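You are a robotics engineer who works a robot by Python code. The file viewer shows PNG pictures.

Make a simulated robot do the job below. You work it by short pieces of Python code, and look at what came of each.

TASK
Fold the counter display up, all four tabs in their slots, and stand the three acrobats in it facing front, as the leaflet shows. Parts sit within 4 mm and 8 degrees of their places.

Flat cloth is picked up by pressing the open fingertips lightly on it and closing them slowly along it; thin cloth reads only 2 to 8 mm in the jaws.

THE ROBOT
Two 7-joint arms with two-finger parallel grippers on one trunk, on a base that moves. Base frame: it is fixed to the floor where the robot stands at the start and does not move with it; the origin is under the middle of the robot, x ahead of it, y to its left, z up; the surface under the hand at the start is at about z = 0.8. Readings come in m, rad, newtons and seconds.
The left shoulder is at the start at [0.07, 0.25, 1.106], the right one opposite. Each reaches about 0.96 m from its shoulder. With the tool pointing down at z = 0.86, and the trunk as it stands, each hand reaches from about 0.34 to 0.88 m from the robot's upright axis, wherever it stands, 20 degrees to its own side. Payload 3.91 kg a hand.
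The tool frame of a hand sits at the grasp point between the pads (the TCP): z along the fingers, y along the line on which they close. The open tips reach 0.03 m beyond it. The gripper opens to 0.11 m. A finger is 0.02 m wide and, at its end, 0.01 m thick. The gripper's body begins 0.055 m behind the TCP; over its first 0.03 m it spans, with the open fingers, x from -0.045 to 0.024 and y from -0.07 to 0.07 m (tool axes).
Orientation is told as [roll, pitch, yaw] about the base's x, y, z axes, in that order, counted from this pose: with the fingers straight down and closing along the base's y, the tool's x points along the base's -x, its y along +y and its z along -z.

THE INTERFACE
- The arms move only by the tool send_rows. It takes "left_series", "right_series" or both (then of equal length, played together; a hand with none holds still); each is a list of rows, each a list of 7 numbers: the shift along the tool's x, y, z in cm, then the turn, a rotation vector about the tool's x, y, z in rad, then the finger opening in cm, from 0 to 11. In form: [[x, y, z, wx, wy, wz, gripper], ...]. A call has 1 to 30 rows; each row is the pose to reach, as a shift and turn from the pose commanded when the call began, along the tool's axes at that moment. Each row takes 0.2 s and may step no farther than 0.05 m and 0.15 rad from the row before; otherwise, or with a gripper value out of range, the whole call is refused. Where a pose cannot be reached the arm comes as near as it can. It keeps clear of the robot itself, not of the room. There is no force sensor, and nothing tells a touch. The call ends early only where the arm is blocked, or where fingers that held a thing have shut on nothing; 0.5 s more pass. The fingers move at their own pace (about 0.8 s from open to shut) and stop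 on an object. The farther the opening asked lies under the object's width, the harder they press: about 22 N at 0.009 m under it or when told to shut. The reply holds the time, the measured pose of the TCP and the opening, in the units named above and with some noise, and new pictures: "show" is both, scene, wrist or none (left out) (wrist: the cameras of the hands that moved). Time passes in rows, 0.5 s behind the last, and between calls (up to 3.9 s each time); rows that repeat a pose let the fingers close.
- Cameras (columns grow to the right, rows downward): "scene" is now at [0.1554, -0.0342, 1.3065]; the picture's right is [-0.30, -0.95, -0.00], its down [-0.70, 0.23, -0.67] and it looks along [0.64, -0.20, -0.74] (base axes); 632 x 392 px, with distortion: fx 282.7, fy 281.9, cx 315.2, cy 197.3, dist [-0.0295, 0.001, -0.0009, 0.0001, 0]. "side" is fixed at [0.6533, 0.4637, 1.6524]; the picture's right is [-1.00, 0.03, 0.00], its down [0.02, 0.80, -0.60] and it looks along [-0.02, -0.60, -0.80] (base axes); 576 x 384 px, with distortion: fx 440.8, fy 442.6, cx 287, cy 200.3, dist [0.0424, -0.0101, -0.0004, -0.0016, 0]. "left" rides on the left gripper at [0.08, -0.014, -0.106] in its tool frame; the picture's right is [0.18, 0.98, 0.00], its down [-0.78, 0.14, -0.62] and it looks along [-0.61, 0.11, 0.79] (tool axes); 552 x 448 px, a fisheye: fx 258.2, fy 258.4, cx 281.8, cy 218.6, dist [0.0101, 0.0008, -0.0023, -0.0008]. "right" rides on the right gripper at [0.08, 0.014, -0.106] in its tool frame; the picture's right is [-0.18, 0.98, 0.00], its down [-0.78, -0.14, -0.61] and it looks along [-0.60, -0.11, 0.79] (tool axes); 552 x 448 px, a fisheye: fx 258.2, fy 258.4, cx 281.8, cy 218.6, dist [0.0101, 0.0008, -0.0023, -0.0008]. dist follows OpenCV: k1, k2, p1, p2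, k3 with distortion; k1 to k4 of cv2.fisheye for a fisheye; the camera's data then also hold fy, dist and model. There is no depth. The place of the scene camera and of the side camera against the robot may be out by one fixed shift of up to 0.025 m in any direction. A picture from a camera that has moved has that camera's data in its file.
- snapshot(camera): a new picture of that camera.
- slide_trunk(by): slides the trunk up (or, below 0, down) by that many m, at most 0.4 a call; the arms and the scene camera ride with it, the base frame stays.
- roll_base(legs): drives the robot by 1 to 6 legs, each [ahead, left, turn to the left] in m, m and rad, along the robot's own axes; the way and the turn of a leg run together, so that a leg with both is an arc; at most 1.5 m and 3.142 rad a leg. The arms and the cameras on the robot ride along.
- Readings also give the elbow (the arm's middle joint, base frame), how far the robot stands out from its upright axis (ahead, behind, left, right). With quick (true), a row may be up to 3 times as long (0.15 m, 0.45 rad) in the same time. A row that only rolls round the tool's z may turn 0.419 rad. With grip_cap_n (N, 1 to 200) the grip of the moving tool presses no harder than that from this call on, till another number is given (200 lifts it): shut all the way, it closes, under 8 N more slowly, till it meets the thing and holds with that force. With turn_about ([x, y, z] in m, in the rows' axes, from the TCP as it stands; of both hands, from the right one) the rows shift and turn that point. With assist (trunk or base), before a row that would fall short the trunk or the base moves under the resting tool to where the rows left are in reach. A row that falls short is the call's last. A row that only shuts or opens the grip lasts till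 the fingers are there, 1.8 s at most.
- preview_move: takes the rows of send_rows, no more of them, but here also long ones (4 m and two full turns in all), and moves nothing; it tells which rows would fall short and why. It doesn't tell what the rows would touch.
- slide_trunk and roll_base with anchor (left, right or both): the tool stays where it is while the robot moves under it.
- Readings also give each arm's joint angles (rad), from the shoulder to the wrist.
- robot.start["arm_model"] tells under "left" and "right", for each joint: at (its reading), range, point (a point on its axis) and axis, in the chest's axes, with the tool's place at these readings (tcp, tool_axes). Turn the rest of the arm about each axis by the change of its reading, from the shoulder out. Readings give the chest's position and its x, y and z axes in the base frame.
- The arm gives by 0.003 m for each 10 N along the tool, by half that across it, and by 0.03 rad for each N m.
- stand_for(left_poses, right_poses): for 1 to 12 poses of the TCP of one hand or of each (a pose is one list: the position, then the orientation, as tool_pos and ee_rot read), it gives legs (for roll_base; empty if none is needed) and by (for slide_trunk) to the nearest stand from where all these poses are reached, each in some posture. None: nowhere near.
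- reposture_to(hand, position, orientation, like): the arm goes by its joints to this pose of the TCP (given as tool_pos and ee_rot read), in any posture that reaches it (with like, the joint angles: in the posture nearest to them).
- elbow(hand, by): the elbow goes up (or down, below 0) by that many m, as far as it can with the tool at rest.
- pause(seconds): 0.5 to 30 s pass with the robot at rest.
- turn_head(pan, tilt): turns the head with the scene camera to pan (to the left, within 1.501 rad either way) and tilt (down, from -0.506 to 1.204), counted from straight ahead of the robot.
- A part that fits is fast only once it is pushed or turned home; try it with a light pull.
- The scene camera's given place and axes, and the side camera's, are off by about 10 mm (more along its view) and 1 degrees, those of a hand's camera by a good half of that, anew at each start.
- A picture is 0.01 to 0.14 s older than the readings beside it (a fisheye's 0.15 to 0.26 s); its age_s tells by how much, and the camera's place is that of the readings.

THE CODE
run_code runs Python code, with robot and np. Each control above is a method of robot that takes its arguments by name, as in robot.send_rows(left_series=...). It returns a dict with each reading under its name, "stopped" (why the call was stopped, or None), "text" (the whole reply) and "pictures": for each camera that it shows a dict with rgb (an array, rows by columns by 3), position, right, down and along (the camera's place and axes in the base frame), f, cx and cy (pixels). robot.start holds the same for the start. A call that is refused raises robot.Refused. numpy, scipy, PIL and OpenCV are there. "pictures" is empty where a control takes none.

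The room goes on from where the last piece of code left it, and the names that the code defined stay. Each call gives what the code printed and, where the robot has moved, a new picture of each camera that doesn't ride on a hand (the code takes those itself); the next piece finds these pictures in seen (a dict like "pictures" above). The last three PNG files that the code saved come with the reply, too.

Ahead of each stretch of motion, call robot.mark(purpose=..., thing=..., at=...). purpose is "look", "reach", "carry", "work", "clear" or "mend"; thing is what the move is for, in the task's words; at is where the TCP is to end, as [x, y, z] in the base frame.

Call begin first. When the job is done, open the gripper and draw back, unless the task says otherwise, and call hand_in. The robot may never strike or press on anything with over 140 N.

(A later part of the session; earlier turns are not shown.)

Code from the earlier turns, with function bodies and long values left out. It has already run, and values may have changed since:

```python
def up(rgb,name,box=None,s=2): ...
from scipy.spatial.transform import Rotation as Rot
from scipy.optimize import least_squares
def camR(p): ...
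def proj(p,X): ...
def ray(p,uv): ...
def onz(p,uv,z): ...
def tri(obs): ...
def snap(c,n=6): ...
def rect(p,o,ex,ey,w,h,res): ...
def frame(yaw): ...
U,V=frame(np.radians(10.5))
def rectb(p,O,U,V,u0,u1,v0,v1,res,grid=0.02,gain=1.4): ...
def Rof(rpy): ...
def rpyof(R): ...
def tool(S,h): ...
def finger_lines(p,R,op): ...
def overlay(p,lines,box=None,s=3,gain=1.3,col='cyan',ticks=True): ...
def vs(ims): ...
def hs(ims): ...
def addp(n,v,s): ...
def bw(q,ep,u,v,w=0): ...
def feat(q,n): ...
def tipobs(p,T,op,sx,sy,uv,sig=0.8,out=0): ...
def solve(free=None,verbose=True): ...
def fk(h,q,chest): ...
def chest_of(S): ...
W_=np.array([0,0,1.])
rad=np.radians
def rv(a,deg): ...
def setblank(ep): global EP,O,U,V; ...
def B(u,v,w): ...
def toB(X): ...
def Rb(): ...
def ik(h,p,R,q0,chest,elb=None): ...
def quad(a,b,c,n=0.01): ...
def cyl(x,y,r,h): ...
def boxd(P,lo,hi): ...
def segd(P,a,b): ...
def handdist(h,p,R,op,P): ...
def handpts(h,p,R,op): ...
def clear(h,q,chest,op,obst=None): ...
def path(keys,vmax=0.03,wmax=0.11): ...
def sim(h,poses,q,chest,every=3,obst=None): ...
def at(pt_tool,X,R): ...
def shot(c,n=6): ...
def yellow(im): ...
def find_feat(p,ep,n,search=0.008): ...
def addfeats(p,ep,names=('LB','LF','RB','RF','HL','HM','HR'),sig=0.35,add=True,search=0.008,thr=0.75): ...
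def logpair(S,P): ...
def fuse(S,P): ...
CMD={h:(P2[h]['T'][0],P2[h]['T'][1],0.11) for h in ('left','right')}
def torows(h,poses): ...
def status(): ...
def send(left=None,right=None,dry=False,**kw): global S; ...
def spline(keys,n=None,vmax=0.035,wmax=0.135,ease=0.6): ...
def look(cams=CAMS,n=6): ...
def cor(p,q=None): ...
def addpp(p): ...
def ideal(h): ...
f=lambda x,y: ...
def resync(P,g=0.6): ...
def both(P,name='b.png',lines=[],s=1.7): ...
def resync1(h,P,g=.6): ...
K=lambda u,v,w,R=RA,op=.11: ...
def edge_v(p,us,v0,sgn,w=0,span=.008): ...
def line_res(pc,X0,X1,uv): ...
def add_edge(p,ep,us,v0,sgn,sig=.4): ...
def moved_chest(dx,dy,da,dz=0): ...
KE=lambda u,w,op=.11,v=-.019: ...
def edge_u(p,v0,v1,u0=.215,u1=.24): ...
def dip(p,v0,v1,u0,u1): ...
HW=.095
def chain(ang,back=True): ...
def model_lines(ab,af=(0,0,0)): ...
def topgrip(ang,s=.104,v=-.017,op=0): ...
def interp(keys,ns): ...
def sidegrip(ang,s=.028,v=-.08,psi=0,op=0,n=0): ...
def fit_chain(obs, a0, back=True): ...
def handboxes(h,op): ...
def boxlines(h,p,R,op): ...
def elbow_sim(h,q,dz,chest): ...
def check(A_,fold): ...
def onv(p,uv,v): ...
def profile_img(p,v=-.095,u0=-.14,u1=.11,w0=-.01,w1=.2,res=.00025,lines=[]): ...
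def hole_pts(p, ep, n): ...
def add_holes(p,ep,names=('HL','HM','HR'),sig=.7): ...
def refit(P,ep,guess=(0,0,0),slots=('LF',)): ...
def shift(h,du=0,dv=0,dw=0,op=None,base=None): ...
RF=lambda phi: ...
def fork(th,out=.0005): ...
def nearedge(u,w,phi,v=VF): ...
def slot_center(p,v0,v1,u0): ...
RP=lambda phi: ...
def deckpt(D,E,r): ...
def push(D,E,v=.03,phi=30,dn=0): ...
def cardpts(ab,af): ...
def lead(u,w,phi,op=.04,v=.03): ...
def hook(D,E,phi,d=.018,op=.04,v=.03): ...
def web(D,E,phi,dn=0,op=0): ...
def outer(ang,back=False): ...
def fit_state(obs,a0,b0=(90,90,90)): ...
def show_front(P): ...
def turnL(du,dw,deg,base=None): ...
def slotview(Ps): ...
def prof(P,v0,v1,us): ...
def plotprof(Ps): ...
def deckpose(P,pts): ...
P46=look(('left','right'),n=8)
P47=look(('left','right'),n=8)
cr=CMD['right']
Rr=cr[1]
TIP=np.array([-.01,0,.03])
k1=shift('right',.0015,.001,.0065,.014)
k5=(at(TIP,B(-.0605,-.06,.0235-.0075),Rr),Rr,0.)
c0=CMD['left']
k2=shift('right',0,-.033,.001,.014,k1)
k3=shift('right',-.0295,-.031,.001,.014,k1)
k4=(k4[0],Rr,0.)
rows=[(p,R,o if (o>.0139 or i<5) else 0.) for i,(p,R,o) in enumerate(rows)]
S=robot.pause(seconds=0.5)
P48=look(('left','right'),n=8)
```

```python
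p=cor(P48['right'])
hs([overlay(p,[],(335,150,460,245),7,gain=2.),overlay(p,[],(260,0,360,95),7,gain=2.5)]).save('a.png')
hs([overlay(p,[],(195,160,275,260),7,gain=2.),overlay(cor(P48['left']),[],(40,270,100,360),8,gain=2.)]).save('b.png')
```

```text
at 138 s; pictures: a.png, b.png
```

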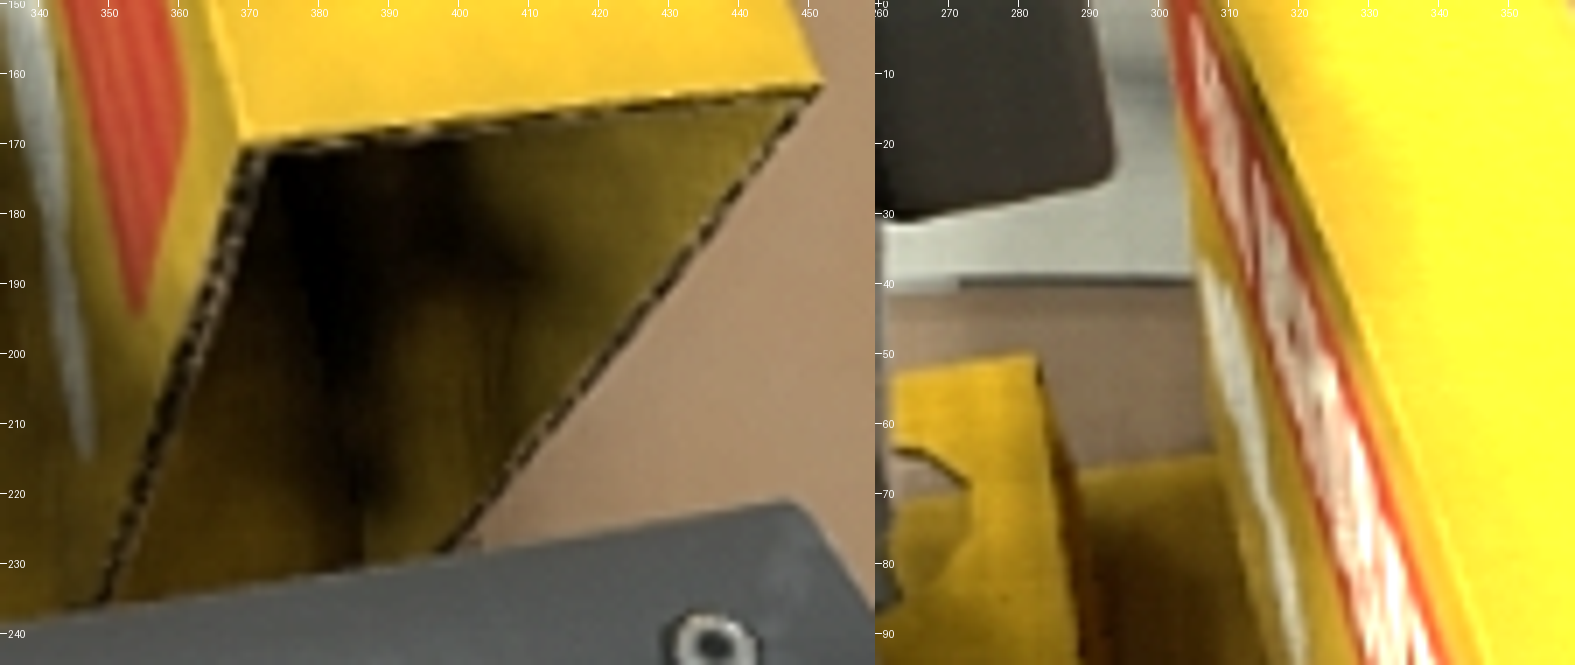

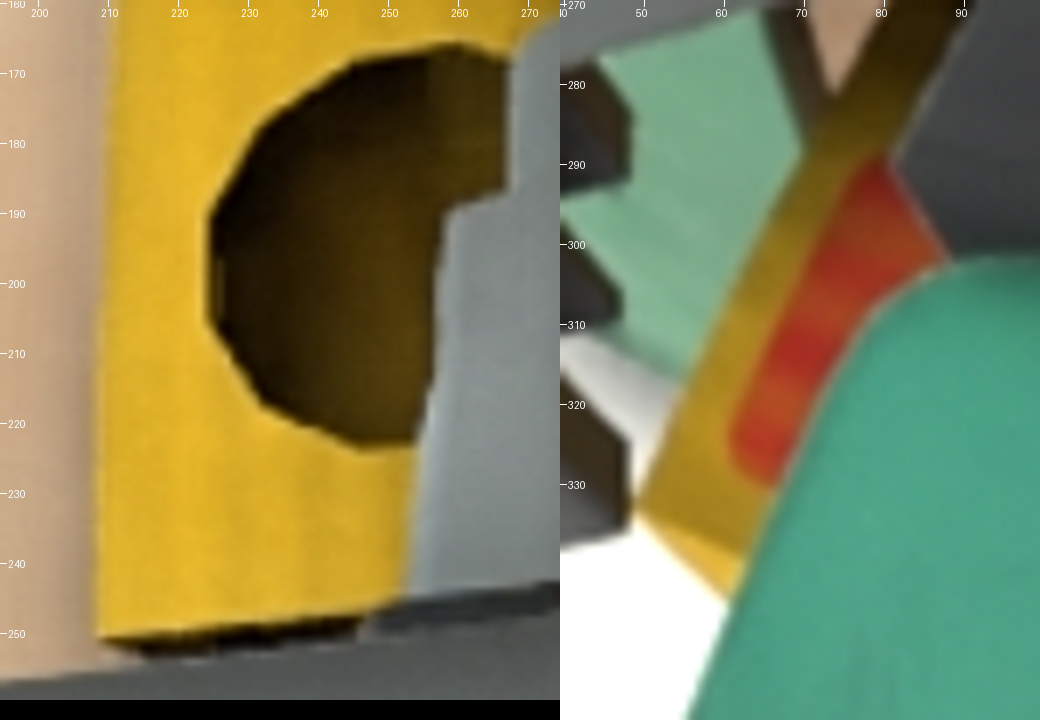

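```python
L,R_=P48['left'],P48['right']
obs=[(R_,'E',-HW,(207.7,251)),(R_,'F',HW,(282.3,50)),(R_,'T',HW,(288.7,66)),(R_,'C',-HW,(368.7,170)),(R_,'B',-HW,(452,161.5)),(R_,(-.0303,0),HW,(308,64.3)),(R_,'Z',HW,(308,64.3)),
(L,'E',-HW,(65,119.5)),(L,'D',-HW,(91,108.5)),(L,'E',HW,(427.7,171)),(L,'D',HW,(408,153)),(L,'F',HW,(380.7,254)),(L,'C',-HW,(48.5,333)),(L,(-.055,0),-.071,(134,196.3))]
x=fit_state(obs,(85,90,85))
for uv in [(368.7,170),(348.3,235),(452,161.5),(399.5,228)]: print(np.round(toB(onv(cor(R_),uv,-HW))*1000,1) if len(onv(cor(R_),uv,-HW))==3 and abs(onv(cor(R_),uv,-HW)[2])>.5 else onv(cor(R_),uv,-HW))
```

```text
DEF [84.9 95.2 79.6] shift [4.9 0.1 0.6] rot [0.  0.3 0. ] ABC [91.5 89.9 89.5] camdiff [ 0.7 -0.3  0. ]
[-0.1  0.7 -0.7 -0.   0.1  0.3  0.7 -0.2 -0.8 -0.2  0.9 -0.1  0.1  0.6
  0.2  0.3  0.3 -0.6  0.1 -0.1  0.3 -0.  -0.4  0.3 -0.3 -0.3  0.2  0.1]
tip [-52.1513   0.6497]
[[-0.0294 -0.095   0.087 ]]
[[-0.0281 -0.095  -0.0029]]
[[ 0.0067 -0.095   0.0874]]
[[ 0.01   -0.095  -0.0041]]
at 138 s; pictures: none, as the robot has not moved
```

```python
c0=CMD['left'];cr=CMD['right']
robot.mark(purpose='work',thing='deck of the counter display (square it and press home)',at=[float(x) for x in shift('right',.0035,0,-.002)[0]])
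send(left=[turnL(.0018,.0007,0,c0),turnL(.0035,.0007,0,c0)],right=[shift('right',.0018,0,-.001),shift('right',.0035,0,-.002)])
S=robot.pause(seconds=0.5)
P49=look(('left','right'),n=8)
show_front(P49);slotview((P48,P49))
p=cor(P49['right'])
hs([overlay(p,[],(335,150,460,245),5,gain=2.),overlay(p,[],(260,30,330,95),7,gain=2.5),overlay(p,[],(195,200,255,260),7,gain=2.)]).save('a.png')
```

```text
t 138.9 rows 2 stopped None chest [-0.0174, -0.2803, 1.2579]
["left joints allow a turn about the tool's z of: [1.571, -5.236]", "right joints allow a turn about the tool's z of: [5.585, -1.571]"]
left B [-81.5  29.5  30.7] err mm [-1.8 -0.5  1.7] deg [-0.1 -0.2 -0. ] op 0.0226 q [1.497, 0.049, -2.128, 1.67, -1.751, 1.026, -1.449] elb [0.3923, 0.0557, 1.2197] ('leaflet', np.float64(0.036))
right B [-54.4 -79.6  46.3] err mm [2.1 0.5 7.9] deg [ 0.8 -0.3 -0. ] op 0.0001 q [0.415, 0.873, -0.852, 1.747, -1.251, 0.934, -1.344] elb [0.2672, -0.7816, 1.0163] ('tray', np.float64(0.055))
at 139 s; pictures: scene, side, b.png, c.png, a.png
```

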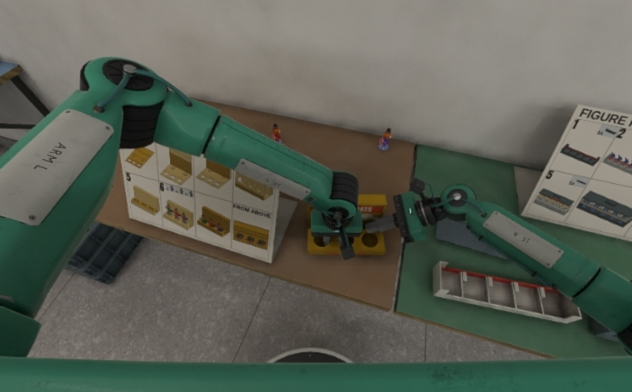

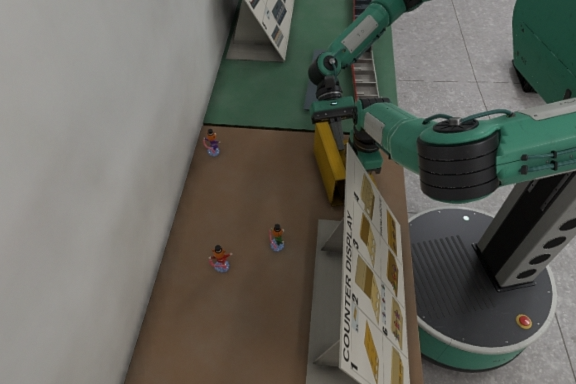

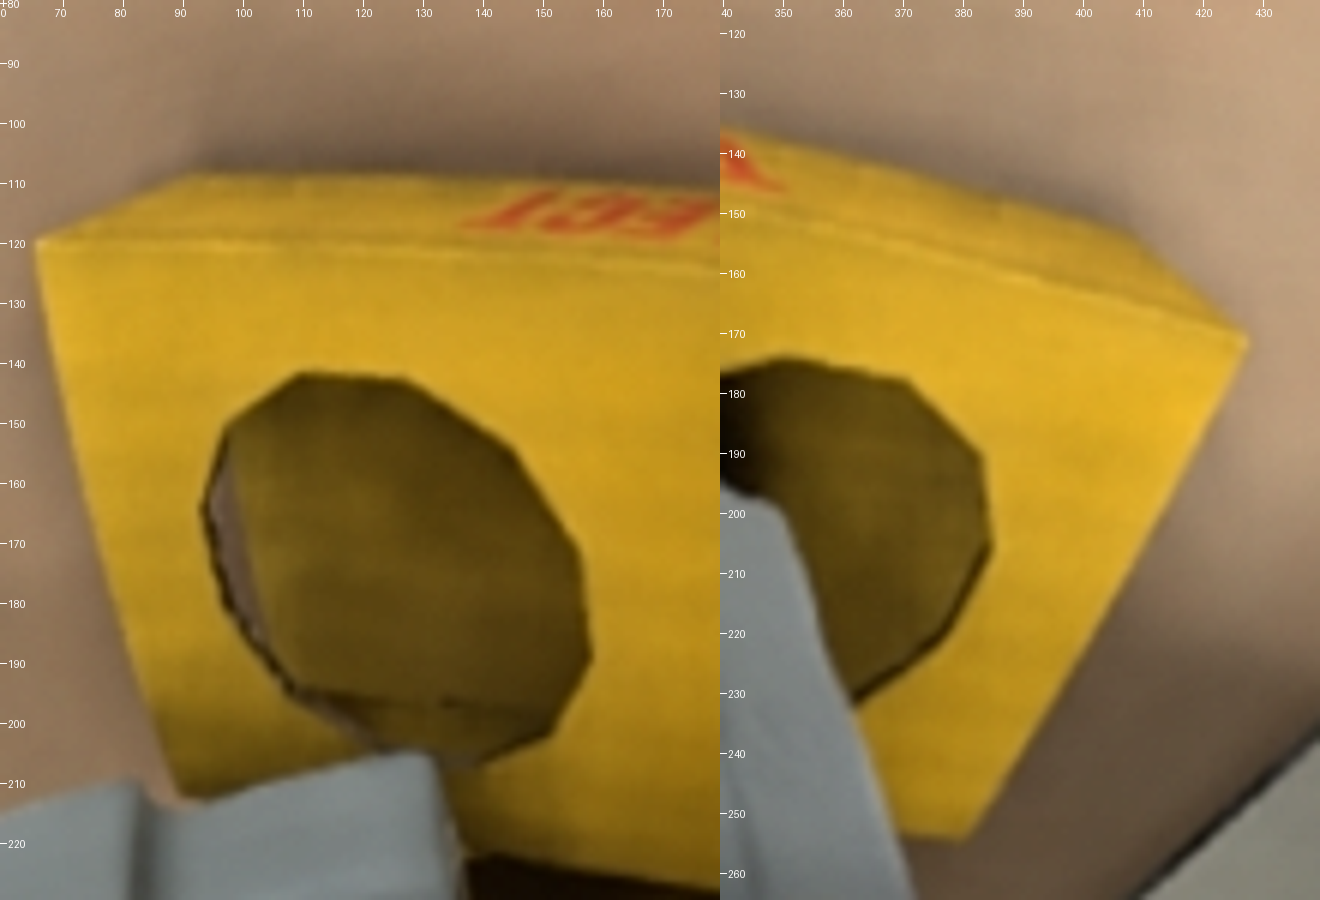

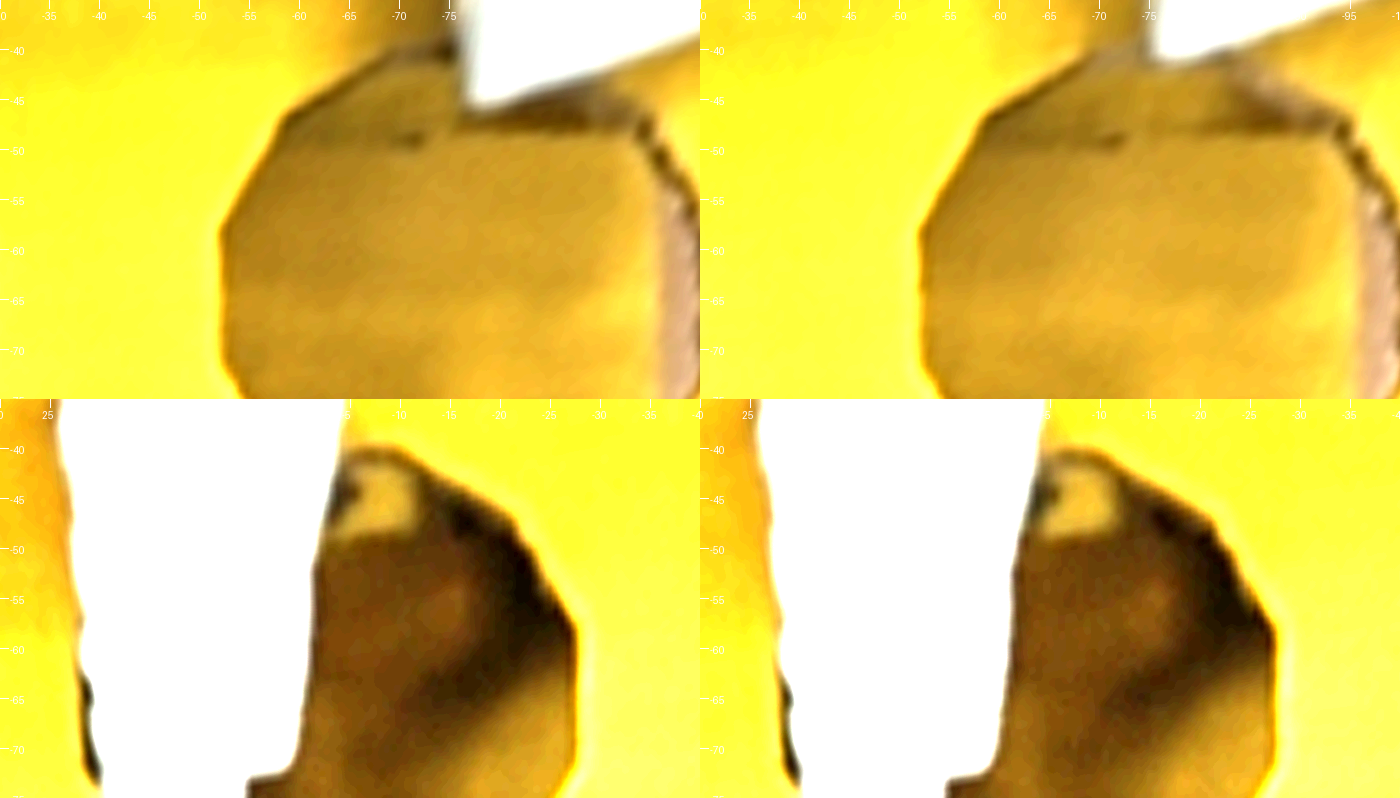

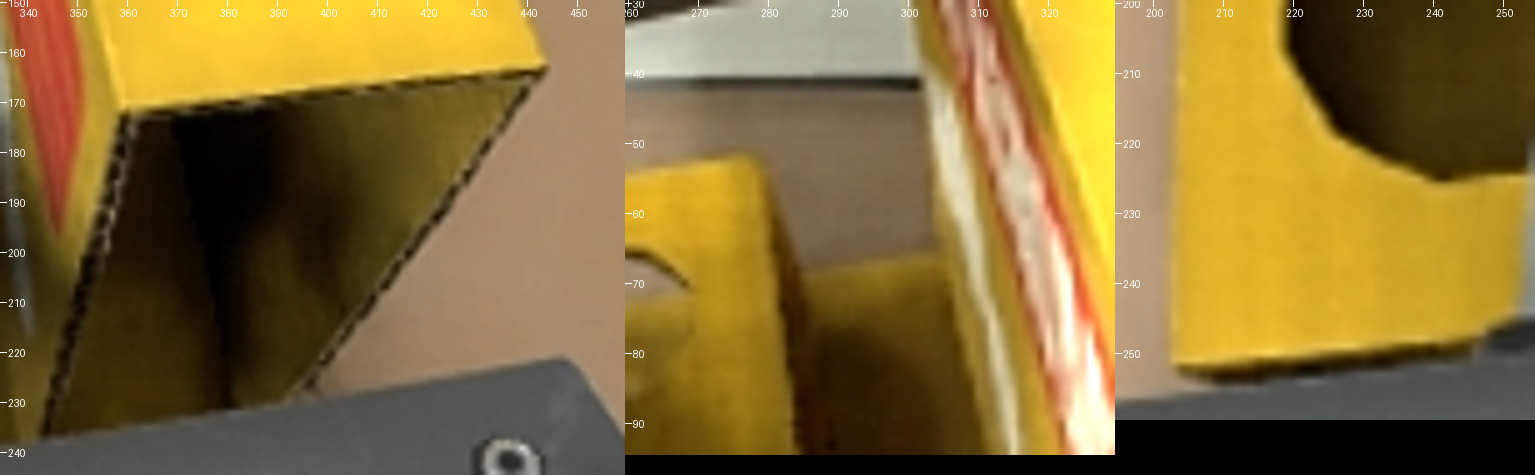

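```python
c0=CMD['left'];cr=CMD['right']
robot.mark(purpose='work',thing='front tabs of the counter display (press home)',at=[float(x) for x in shift('right',.002,0,-.007)[0]])
send(left=[c0,c0,turnL(.0012,0,0,c0),turnL(.0025,0,0,c0)],right=[shift('right',0,0,-.004),shift('right',0,0,-.007),shift('right',.001,0,-.007),shift('right',.002,0,-.007)])
S=robot.pause(seconds=0.5)
P50=look(('left','right'),n=8)
show_front(P50);slotview((P49,P50))
p=cor(P50['right'])
hs([overlay(p,[],(335,150,460,245),5,gain=2.),overlay(p,[],(260,30,330,95),7,gain=2.5),overlay(p,[],(195,200,255,260),7,gain=2.)]).save('a.png')
```

```text
t 140.5 rows 4 stopped None chest [-0.0207, -0.2798, 1.2575]
["left joints allow a turn about the tool's z of: [1.571, -5.236]", "right joints allow a turn about the tool's z of: [5.585, -1.571]"]
left B [-81.3  29.6  30.7] err mm [-4.1 -0.4  1.7] deg [ 0.1  0.  -0.1] op 0.0226 q [1.496, 0.047, -2.126, 1.662, -1.744, 1.026, -1.461] elb [0.3923, 0.0557, 1.2197] ('leaflet', np.float64(0.037))
right B [-52.3 -78.   46.8] err mm [ 2.3  2.2 15.4] deg [ 1.8 -0.6  0. ] op 0.0001 q [0.41, 0.862, -0.843, 1.73, -1.232, 0.935, -1.372] elb [0.2675, -0.7812, 1.0162] ('tray', np.float64(0.055))
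at 141 s; pictures: scene, side, b.png, c.png, a.png
```

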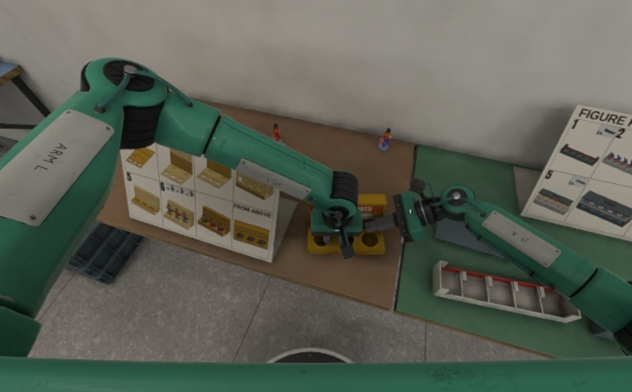

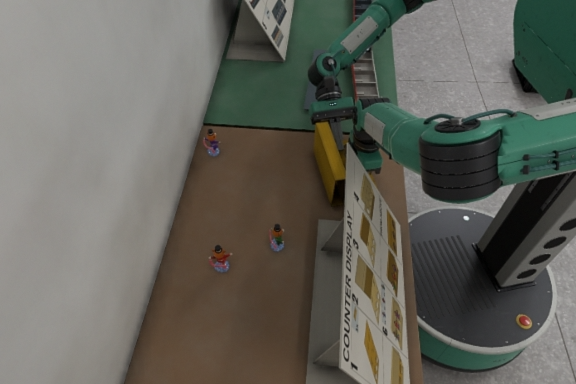

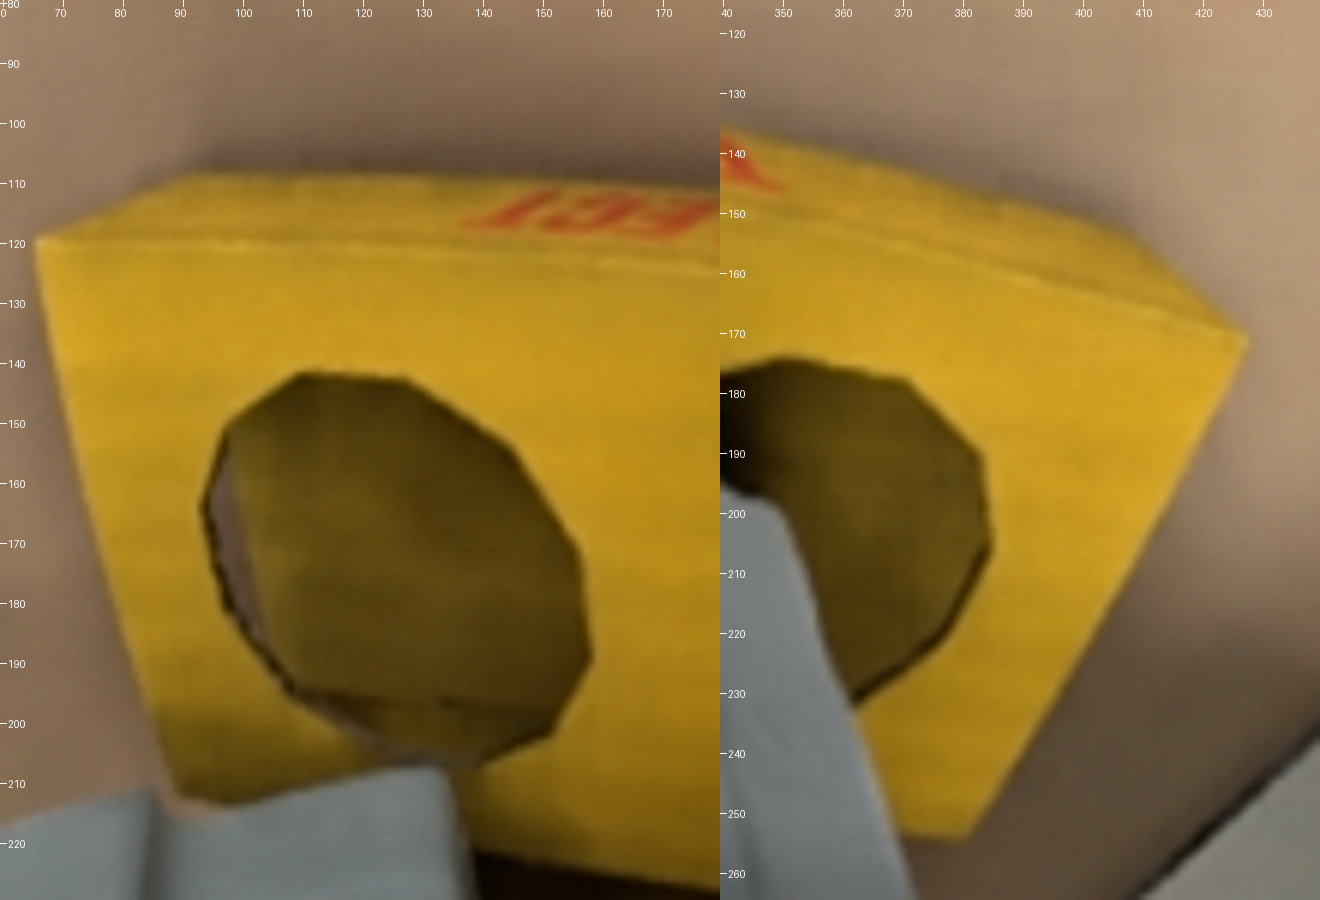

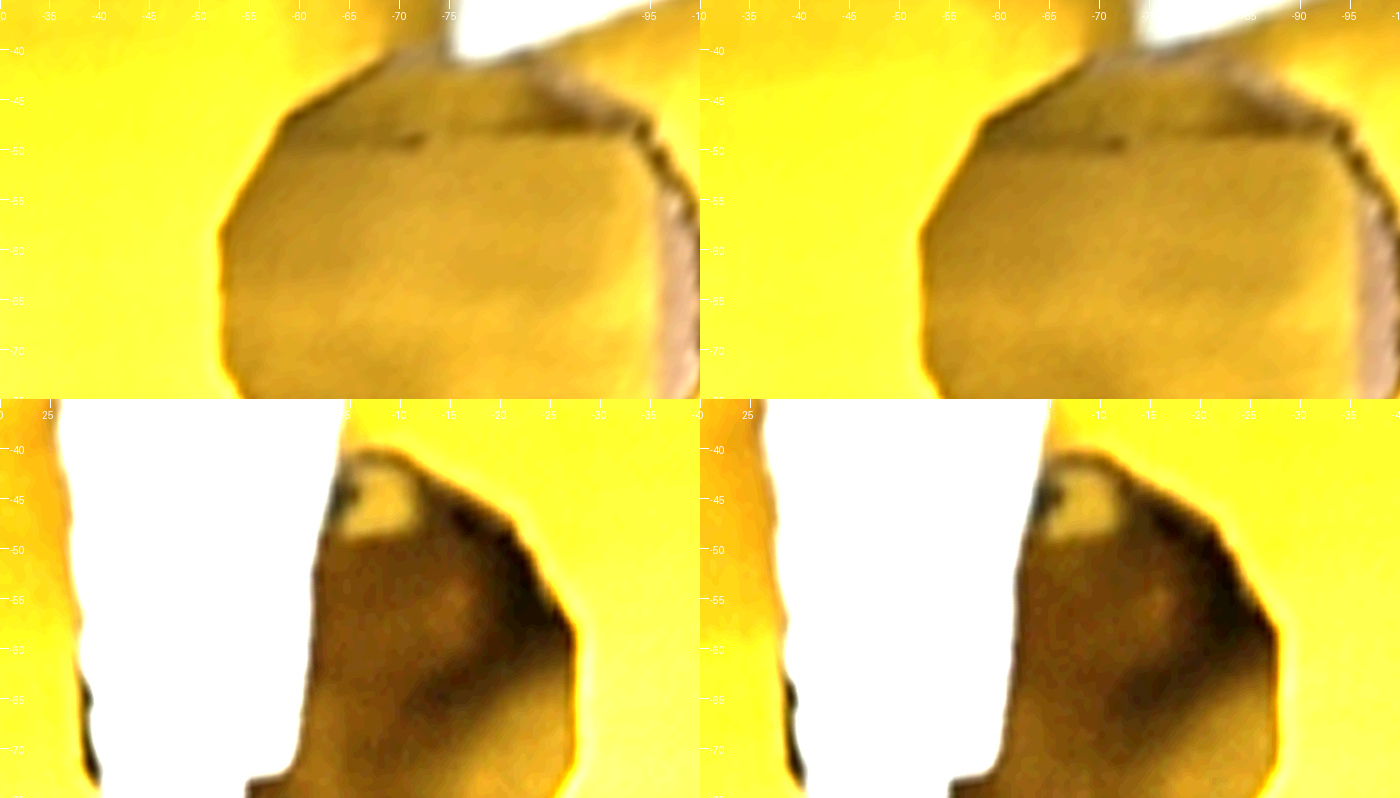

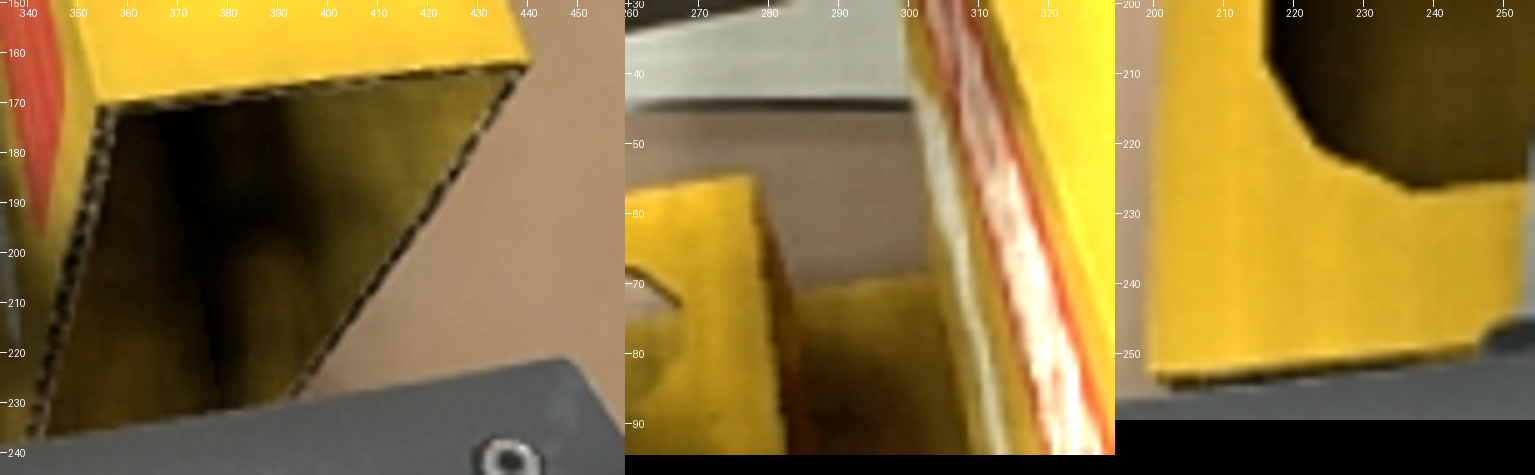

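```python
c0=CMD['left'];cr=CMD['right']
kl=turnL(-.005,.005,-1,c0)
robot.mark(purpose='work',thing='front tabs of the counter display (light pull)',at=[float(x) for x in kl[0]])
send(left=[turnL(-.003,0,0,c0),turnL(-.005,0,0,c0),turnL(-.005,0,0,c0),turnL(-.005,.002,-.4,c0),turnL(-.005,.004,-.8,c0),kl],
     right=[shift('right',0,0,.003),shift('right',0,0,.010),shift('right',-.002,-.004,.021),shift('right',-.004,-.012,.027),shift('right',-.005,-.016,.028)])
S=robot.pause(seconds=0.5)
P51=look(('left','right'),n=8)
show_front(P51);slotview((P50,P51))
hs([overlay(cor(P51['left']),[],None,1.5),overlay(cor(P51['right']),[],None,1.5)]).save('a.png')
```

```text
t 142.6 rows 6 stopped None chest [-0.0154, -0.28, 1.2564]
["left joints allow a turn about the tool's z of: [1.571, -5.061]", "right joints allow a turn about the tool's z of: [5.411, -1.745]"]
left B [-82.5  30.1  34.2] err mm [0.1 0.1 0.2] deg [0.1 0.2 0.1] op 0.0226 q [1.508, 0.051, -2.128, 1.691, -1.765, 1.031, -1.424] elb [0.3959, 0.0555, 1.2251] ('leaflet', np.float64(0.038))
right B [-58.5 -94.3  59.7] err mm [1.  1.8 0.3] deg [-0.2  0.1 -0. ] op 0.0001 q [0.414, 0.923, -0.838, 1.791, -1.243, 0.942, -1.321] elb [0.2641, -0.7957, 1.0307] ('tray', np.float64(0.056))
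at 143 s; pictures: scene, side, b.png, c.png, a.png
```

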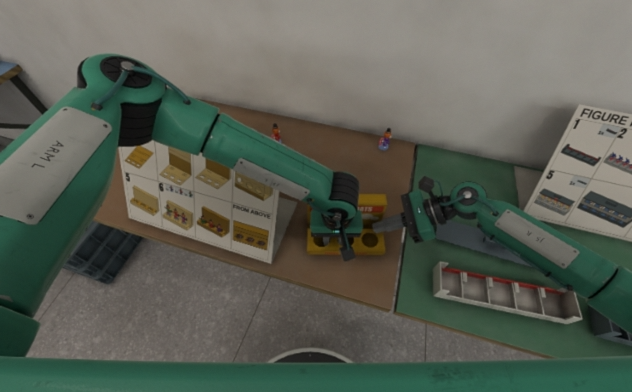

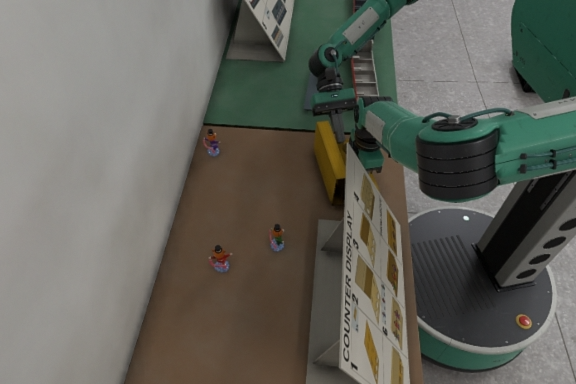

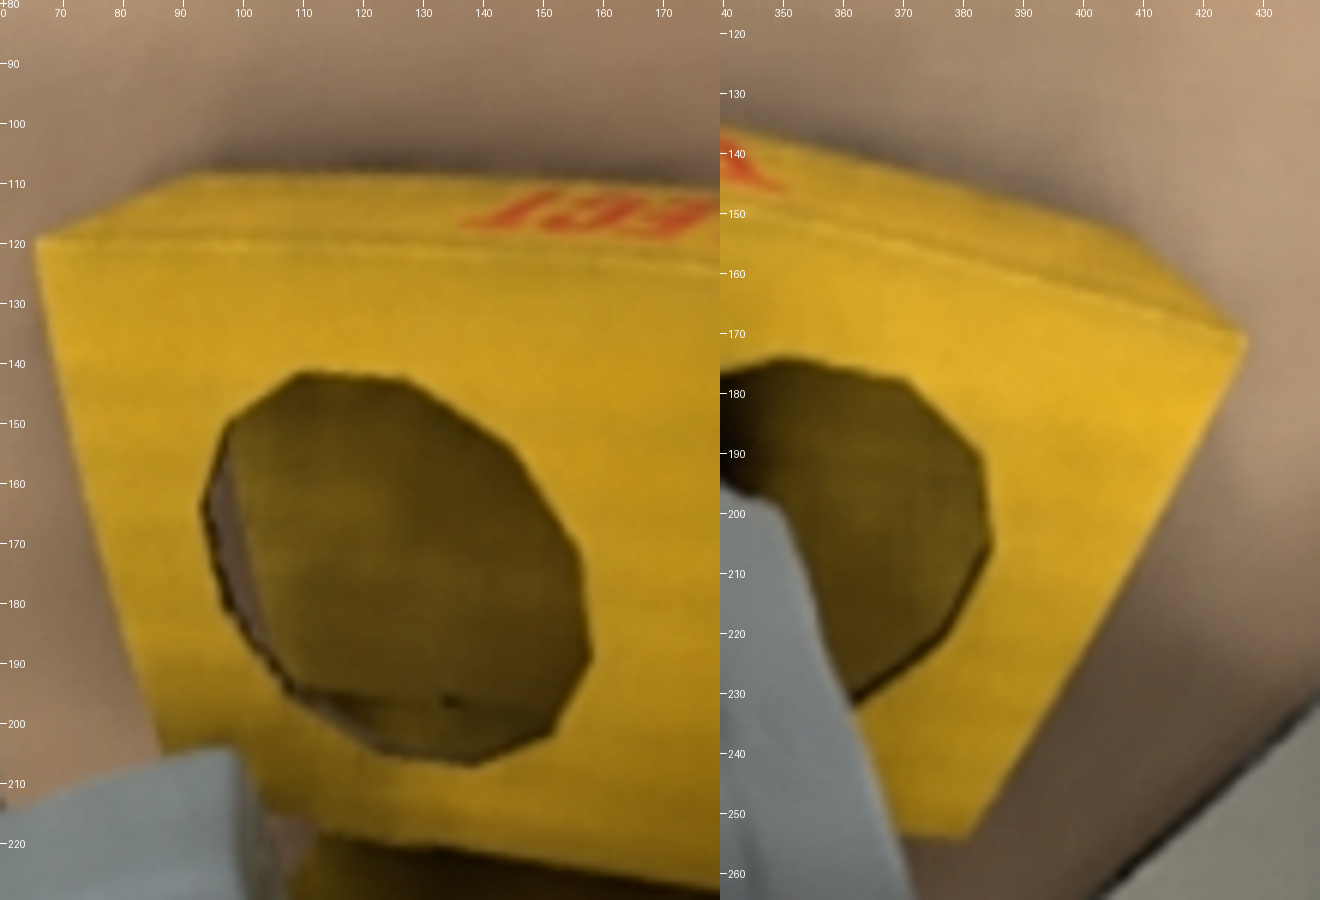

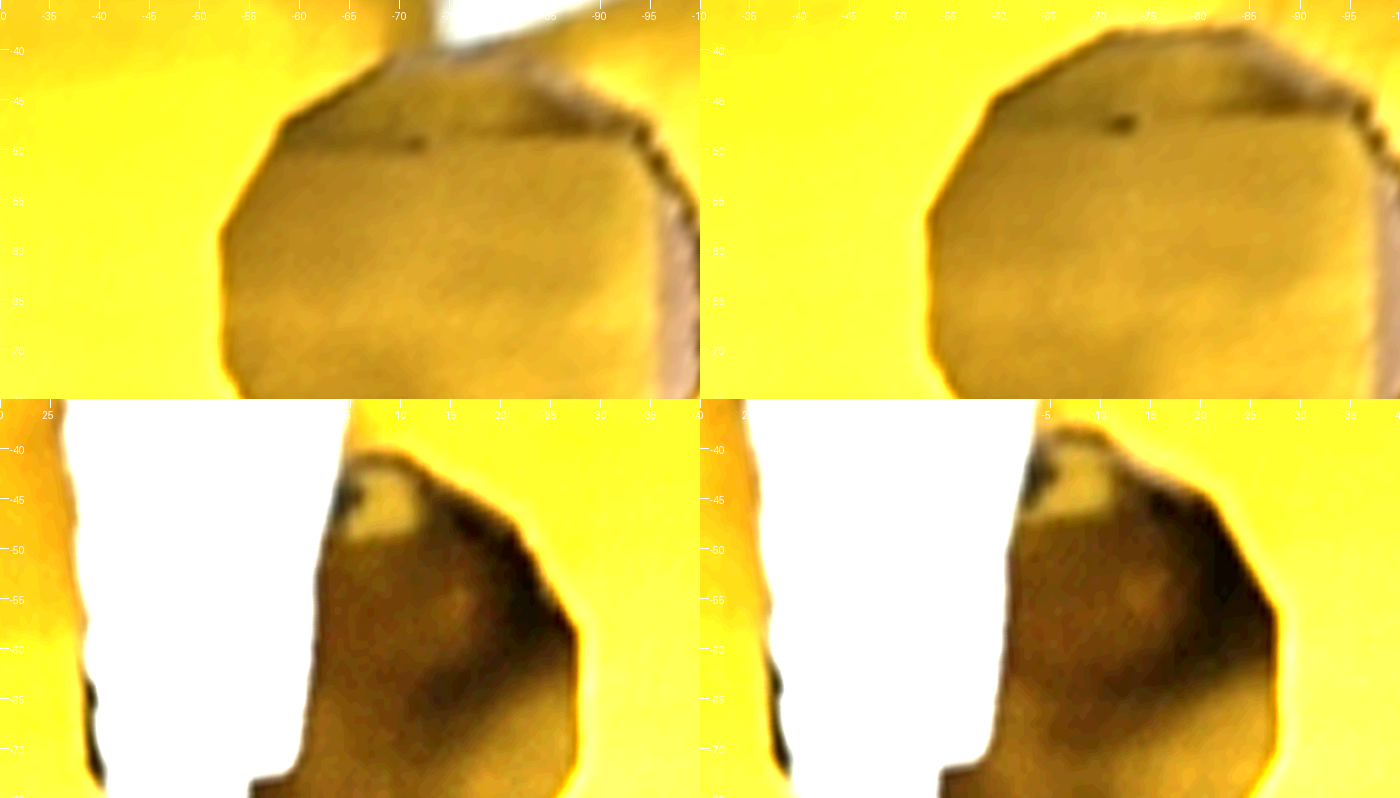

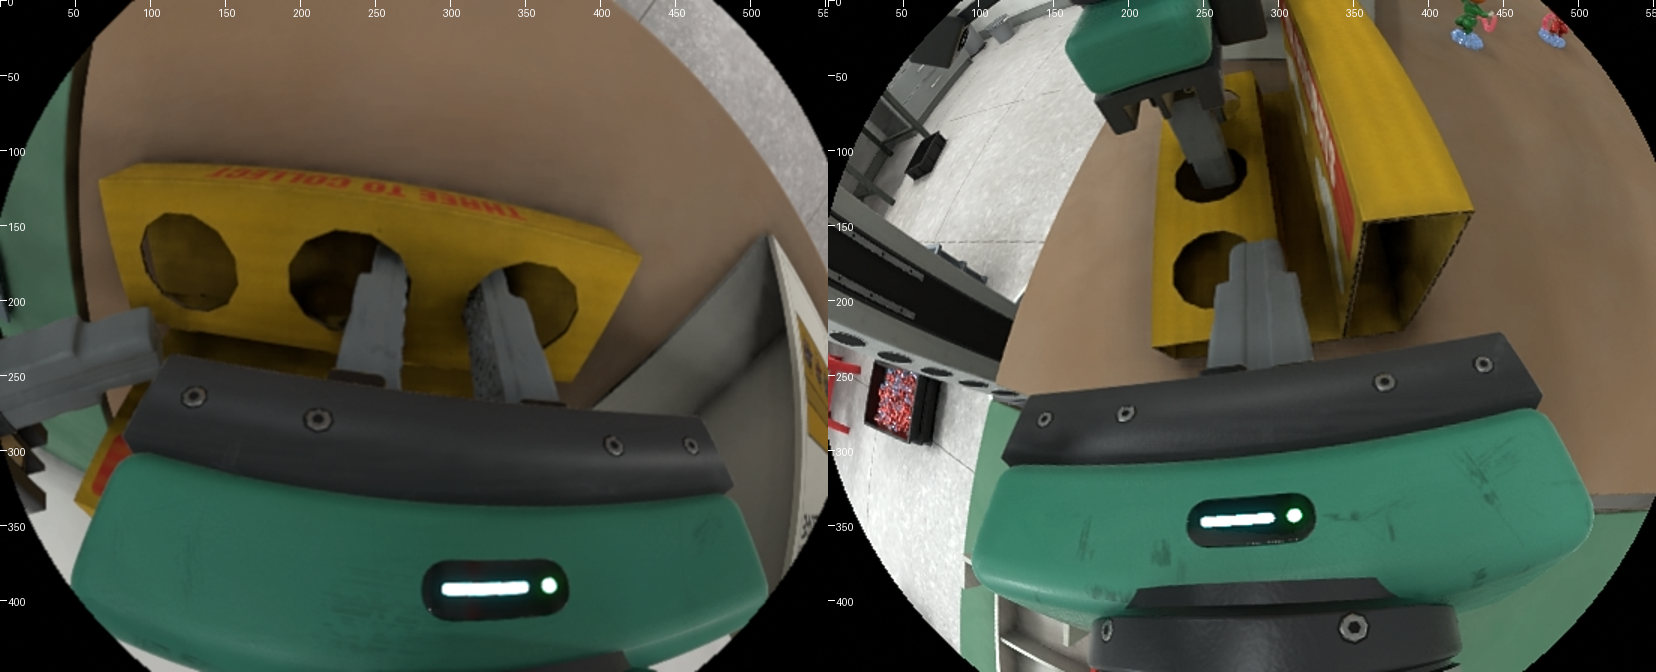

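```python
P51b=look(('left','right'),n=16);p=cor(P51b['right'])
vs([hs([overlay(p,[],(208,218,248,248),16,gain=2.5),overlay(p,[],(272,40,312,70),16,gain=3)]),hs([overlay(p,[],(335,200,395,235),11,gain=3),overlay(p,[],(345,130,440,160),8,gain=1.5)])]).save('a.png')
p=cor(P51b['left'])
vs([hs([overlay(p,[],(58,100,103,130),14,gain=2),overlay(p,[],(393,145,438,180),14,gain=2)]),hs([overlay(p,[],(360,235,400,265),14,gain=2),overlay(p,[],(35,318,75,348),14,gain=2)])]).save('b.png')
```

```text
at 143 s; pictures: a.png, b.png
```

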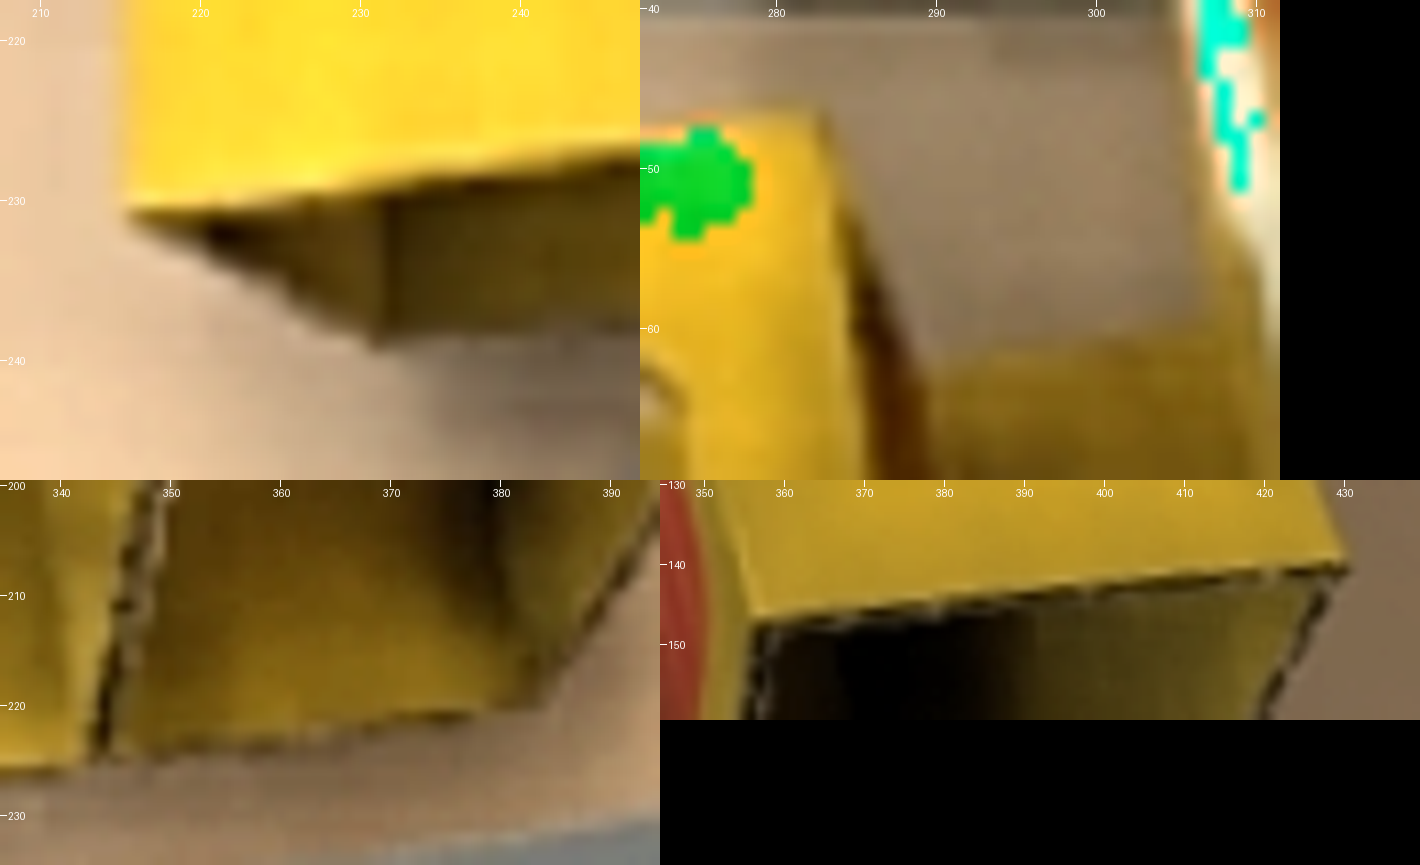

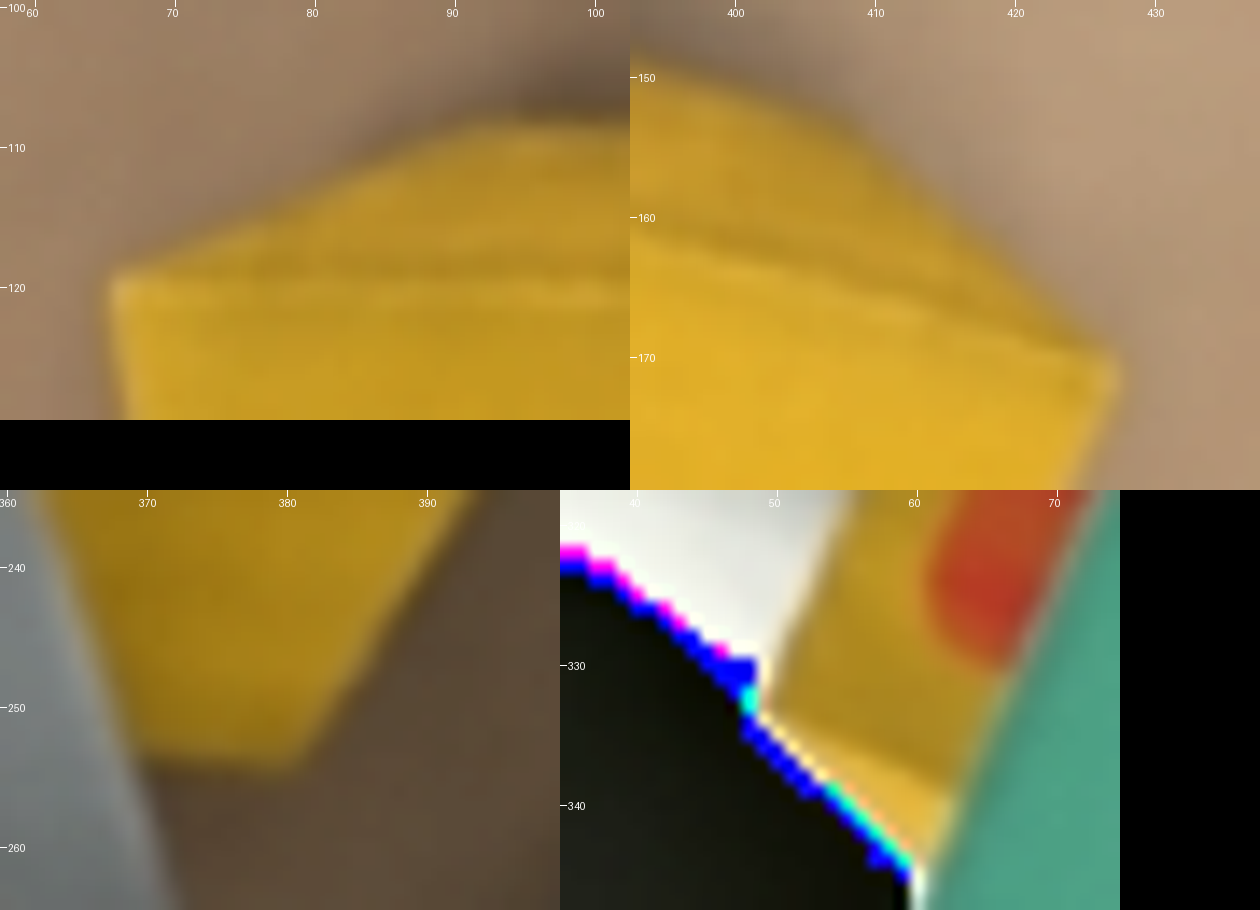

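```python
def fit_free(obs,a0=(86,94,86),b0=(90,90,90),flat=False):
    def pt(x,k,v):
        if isinstance(k,tuple): u,w=k
        elif k in 'DEFT': u,w=outer(x[:3])['DEFT'.index(k)]
        else: u,w=outer(x[9:12],True)['ABCZ'.index(k)]
        q=Rot.from_rotvec(rad(x[6:9])).apply([u+.06,v,w])+x[3:6]/1000;return B(q[0]-.06,q[1],q[2])
    def res(x):
        r=[]
        for p,k,v,uv in obs:
            X=pt(x,k,v)+({'left':.5,'right':-.5}.get(p['cam'],0))*x[12:15]/1000;r.append((proj(cor(p),X)-uv)/.4)
        return np.concatenate(r+[(x[:3]-a0)/20,x[3:6]/[20,20,.7 if flat else 10],x[6:9]/([.2,.2,10] if flat else [3,3,10]),(x[9:12]-b0)/20,x[12:15]/2])
    o=least_squares(res,np.r_[a0,np.zeros(6),b0,0,0,0]);x=o.x;sd=np.sqrt(np.diag(np.linalg.inv(o.jac.T@o.jac)))
    print('DEF',np.round(x[:3],1),'+-',np.round(sd[:3],1),'shift',np.round(x[3:6],1),'rot',np.round(x[6:9],1),'ABC',np.round(x[9:12],1),'camdiff',np.round(x[12:],1));print(np.round(o.fun[:2*len(obs)]*.4,1));print('tip',chain(x[:3],False)[3]*1000);return x
L,R_=P51b['left'],P51b['right']
obs=[(R_,'E',-HW,(215,230.7)),(R_,'D',-HW,(230.8,239.3)),(R_,'F',HW,(282.8,46)),(R_,'T',HW,(289,62.3)),(R_,'C',-HW,(356,146.7)),(R_,'B',-HW,(430.7,139.7)),(R_,'Z',HW,(307.5,59.3)),(R_,'Z',-HW,(342.3,224.7)),(R_,'A',-HW,(383.7,220)),
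(L,'E',-HW,(65.3,119)),(L,'D',-HW,(91,108.3)),(L,'E',HW,(427.7,170.5)),(L,'D',HW,(407.5,153)),(L,'F',HW,(380.5,254.5)),(L,'C',-HW,(49,333)),(L,(-.055,0),-.071,(134,196.3))]
x=fit_free(obs)
x=fit_free([o for o in obs if o[0] is R_])
x=fit_free([o for o in obs if o[0] is L])
```

```text
DEF [84.1 95.8 81. ] +- [0.5 0.5 1.3] shift [4.4 1.1 3.4] rot [ 0.2 -0.2  0. ] ABC [91.3 89.9 89.3] camdiff [ 0.4 -0.8  0.7]
[-0.1  0.4 -0.5  0.1 -0.6  0.3 -0.2 -0.5  1.1 -0.2 -1.  -0.3  0.1  0.9
  0.1  0.5  0.4 -0.3  0.1  0.2  0.5 -0.3 -0.1  0.2  0.4  0.4 -0.3 -0.1
 -0.8 -0.2  0.1  0.1]
tip [-52.9268   0.7591]
DEF [85.  95.9 82.5] +- [0.9 1.  1.6] shift [4.4 1.6 3.5] rot [ 0.4 -1.1 -0.3] ABC [90.4 90.3 88.9] camdiff [-0.  -0.  -0.1]
[ 0.1  0.4 -0.5 -0.1  0.1  0.4 -0.1 -0.4  0.5  0.1 -0.6 -0.2  0.5 -0.2
 -0.3  0.3  0.4 -0.4]
tip [-53.5283  -0.4328]
DEF [83.5 95.6 85.6] +- [ 0.8  0.8 19.8] shift [4.5 0.7 3.5] rot [-0.2  0.1 -0.1] ABC [91.5 90.2 90. ] camdiff [0.  0.  0.1]
[-0.2  0.1  0.1 -0.2 -0.2 -0.2  0.2  0.2 -0.   0.   0.   0.   0.1  0.1]
tip [-54.6065   1.4696]
at 143 s; pictures: none, as the robot has not moved
```

```python
c0=CMD['left'];cr=CMD['right']
kr=shift('right',0,-.045,.006,.04)
robot.mark(purpose='clear',thing='counter display',at=[float(x) for x in kr[0]])
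send(left=[turnL(0,-.0025,.5,c0),turnL(0,-.0048,1,c0)],right=[shift('right',0,-.012,.002,0.),shift('right',0,-.03,.004,.025),shift('right',0,-.041,.0055,.04),kr])
S=robot.pause(seconds=0.5)
P52=look(('left','right'),n=16)
p=cor(P52['right'])
hs([overlay(p,[],None,1.5),overlay(p,[],(210,130,310,200),10,gain=2.)]).save('a.png')
profile_img(P52['right'],-.094,-.13,.02,-.01,.04,.0001).save('b.png')
```

```text
t 144.2 rows 4 stopped None chest [-0.0162, -0.28, 1.2572]
["left joints allow a turn about the tool's z of: [1.571, -5.236]", "right joints allow a turn about the tool's z of: [5.411, -1.571]"]
left B [-82.1  29.7  30.9] err mm [ 0.1 -0.3  1.7] deg [ 0.1 -0.2  0.1] op 0.0226 q [1.499, 0.049, -2.128, 1.679, -1.758, 1.03, -1.438] elb [0.394, 0.0558, 1.2191] ('leaflet', np.float64(0.036))
right B [ -59.8 -139.7   65.7] err mm [-0.3  1.4  0.3] deg [-0.   0.2  0.1] op 0.0397 q [0.379, 0.993, -0.784, 1.763, -1.15, 0.995, -1.415] elb [0.2471, -0.8161, 1.0476] ('tray', np.float64(0.04))
at 145 s; pictures: scene, side, a.png, b.png
```

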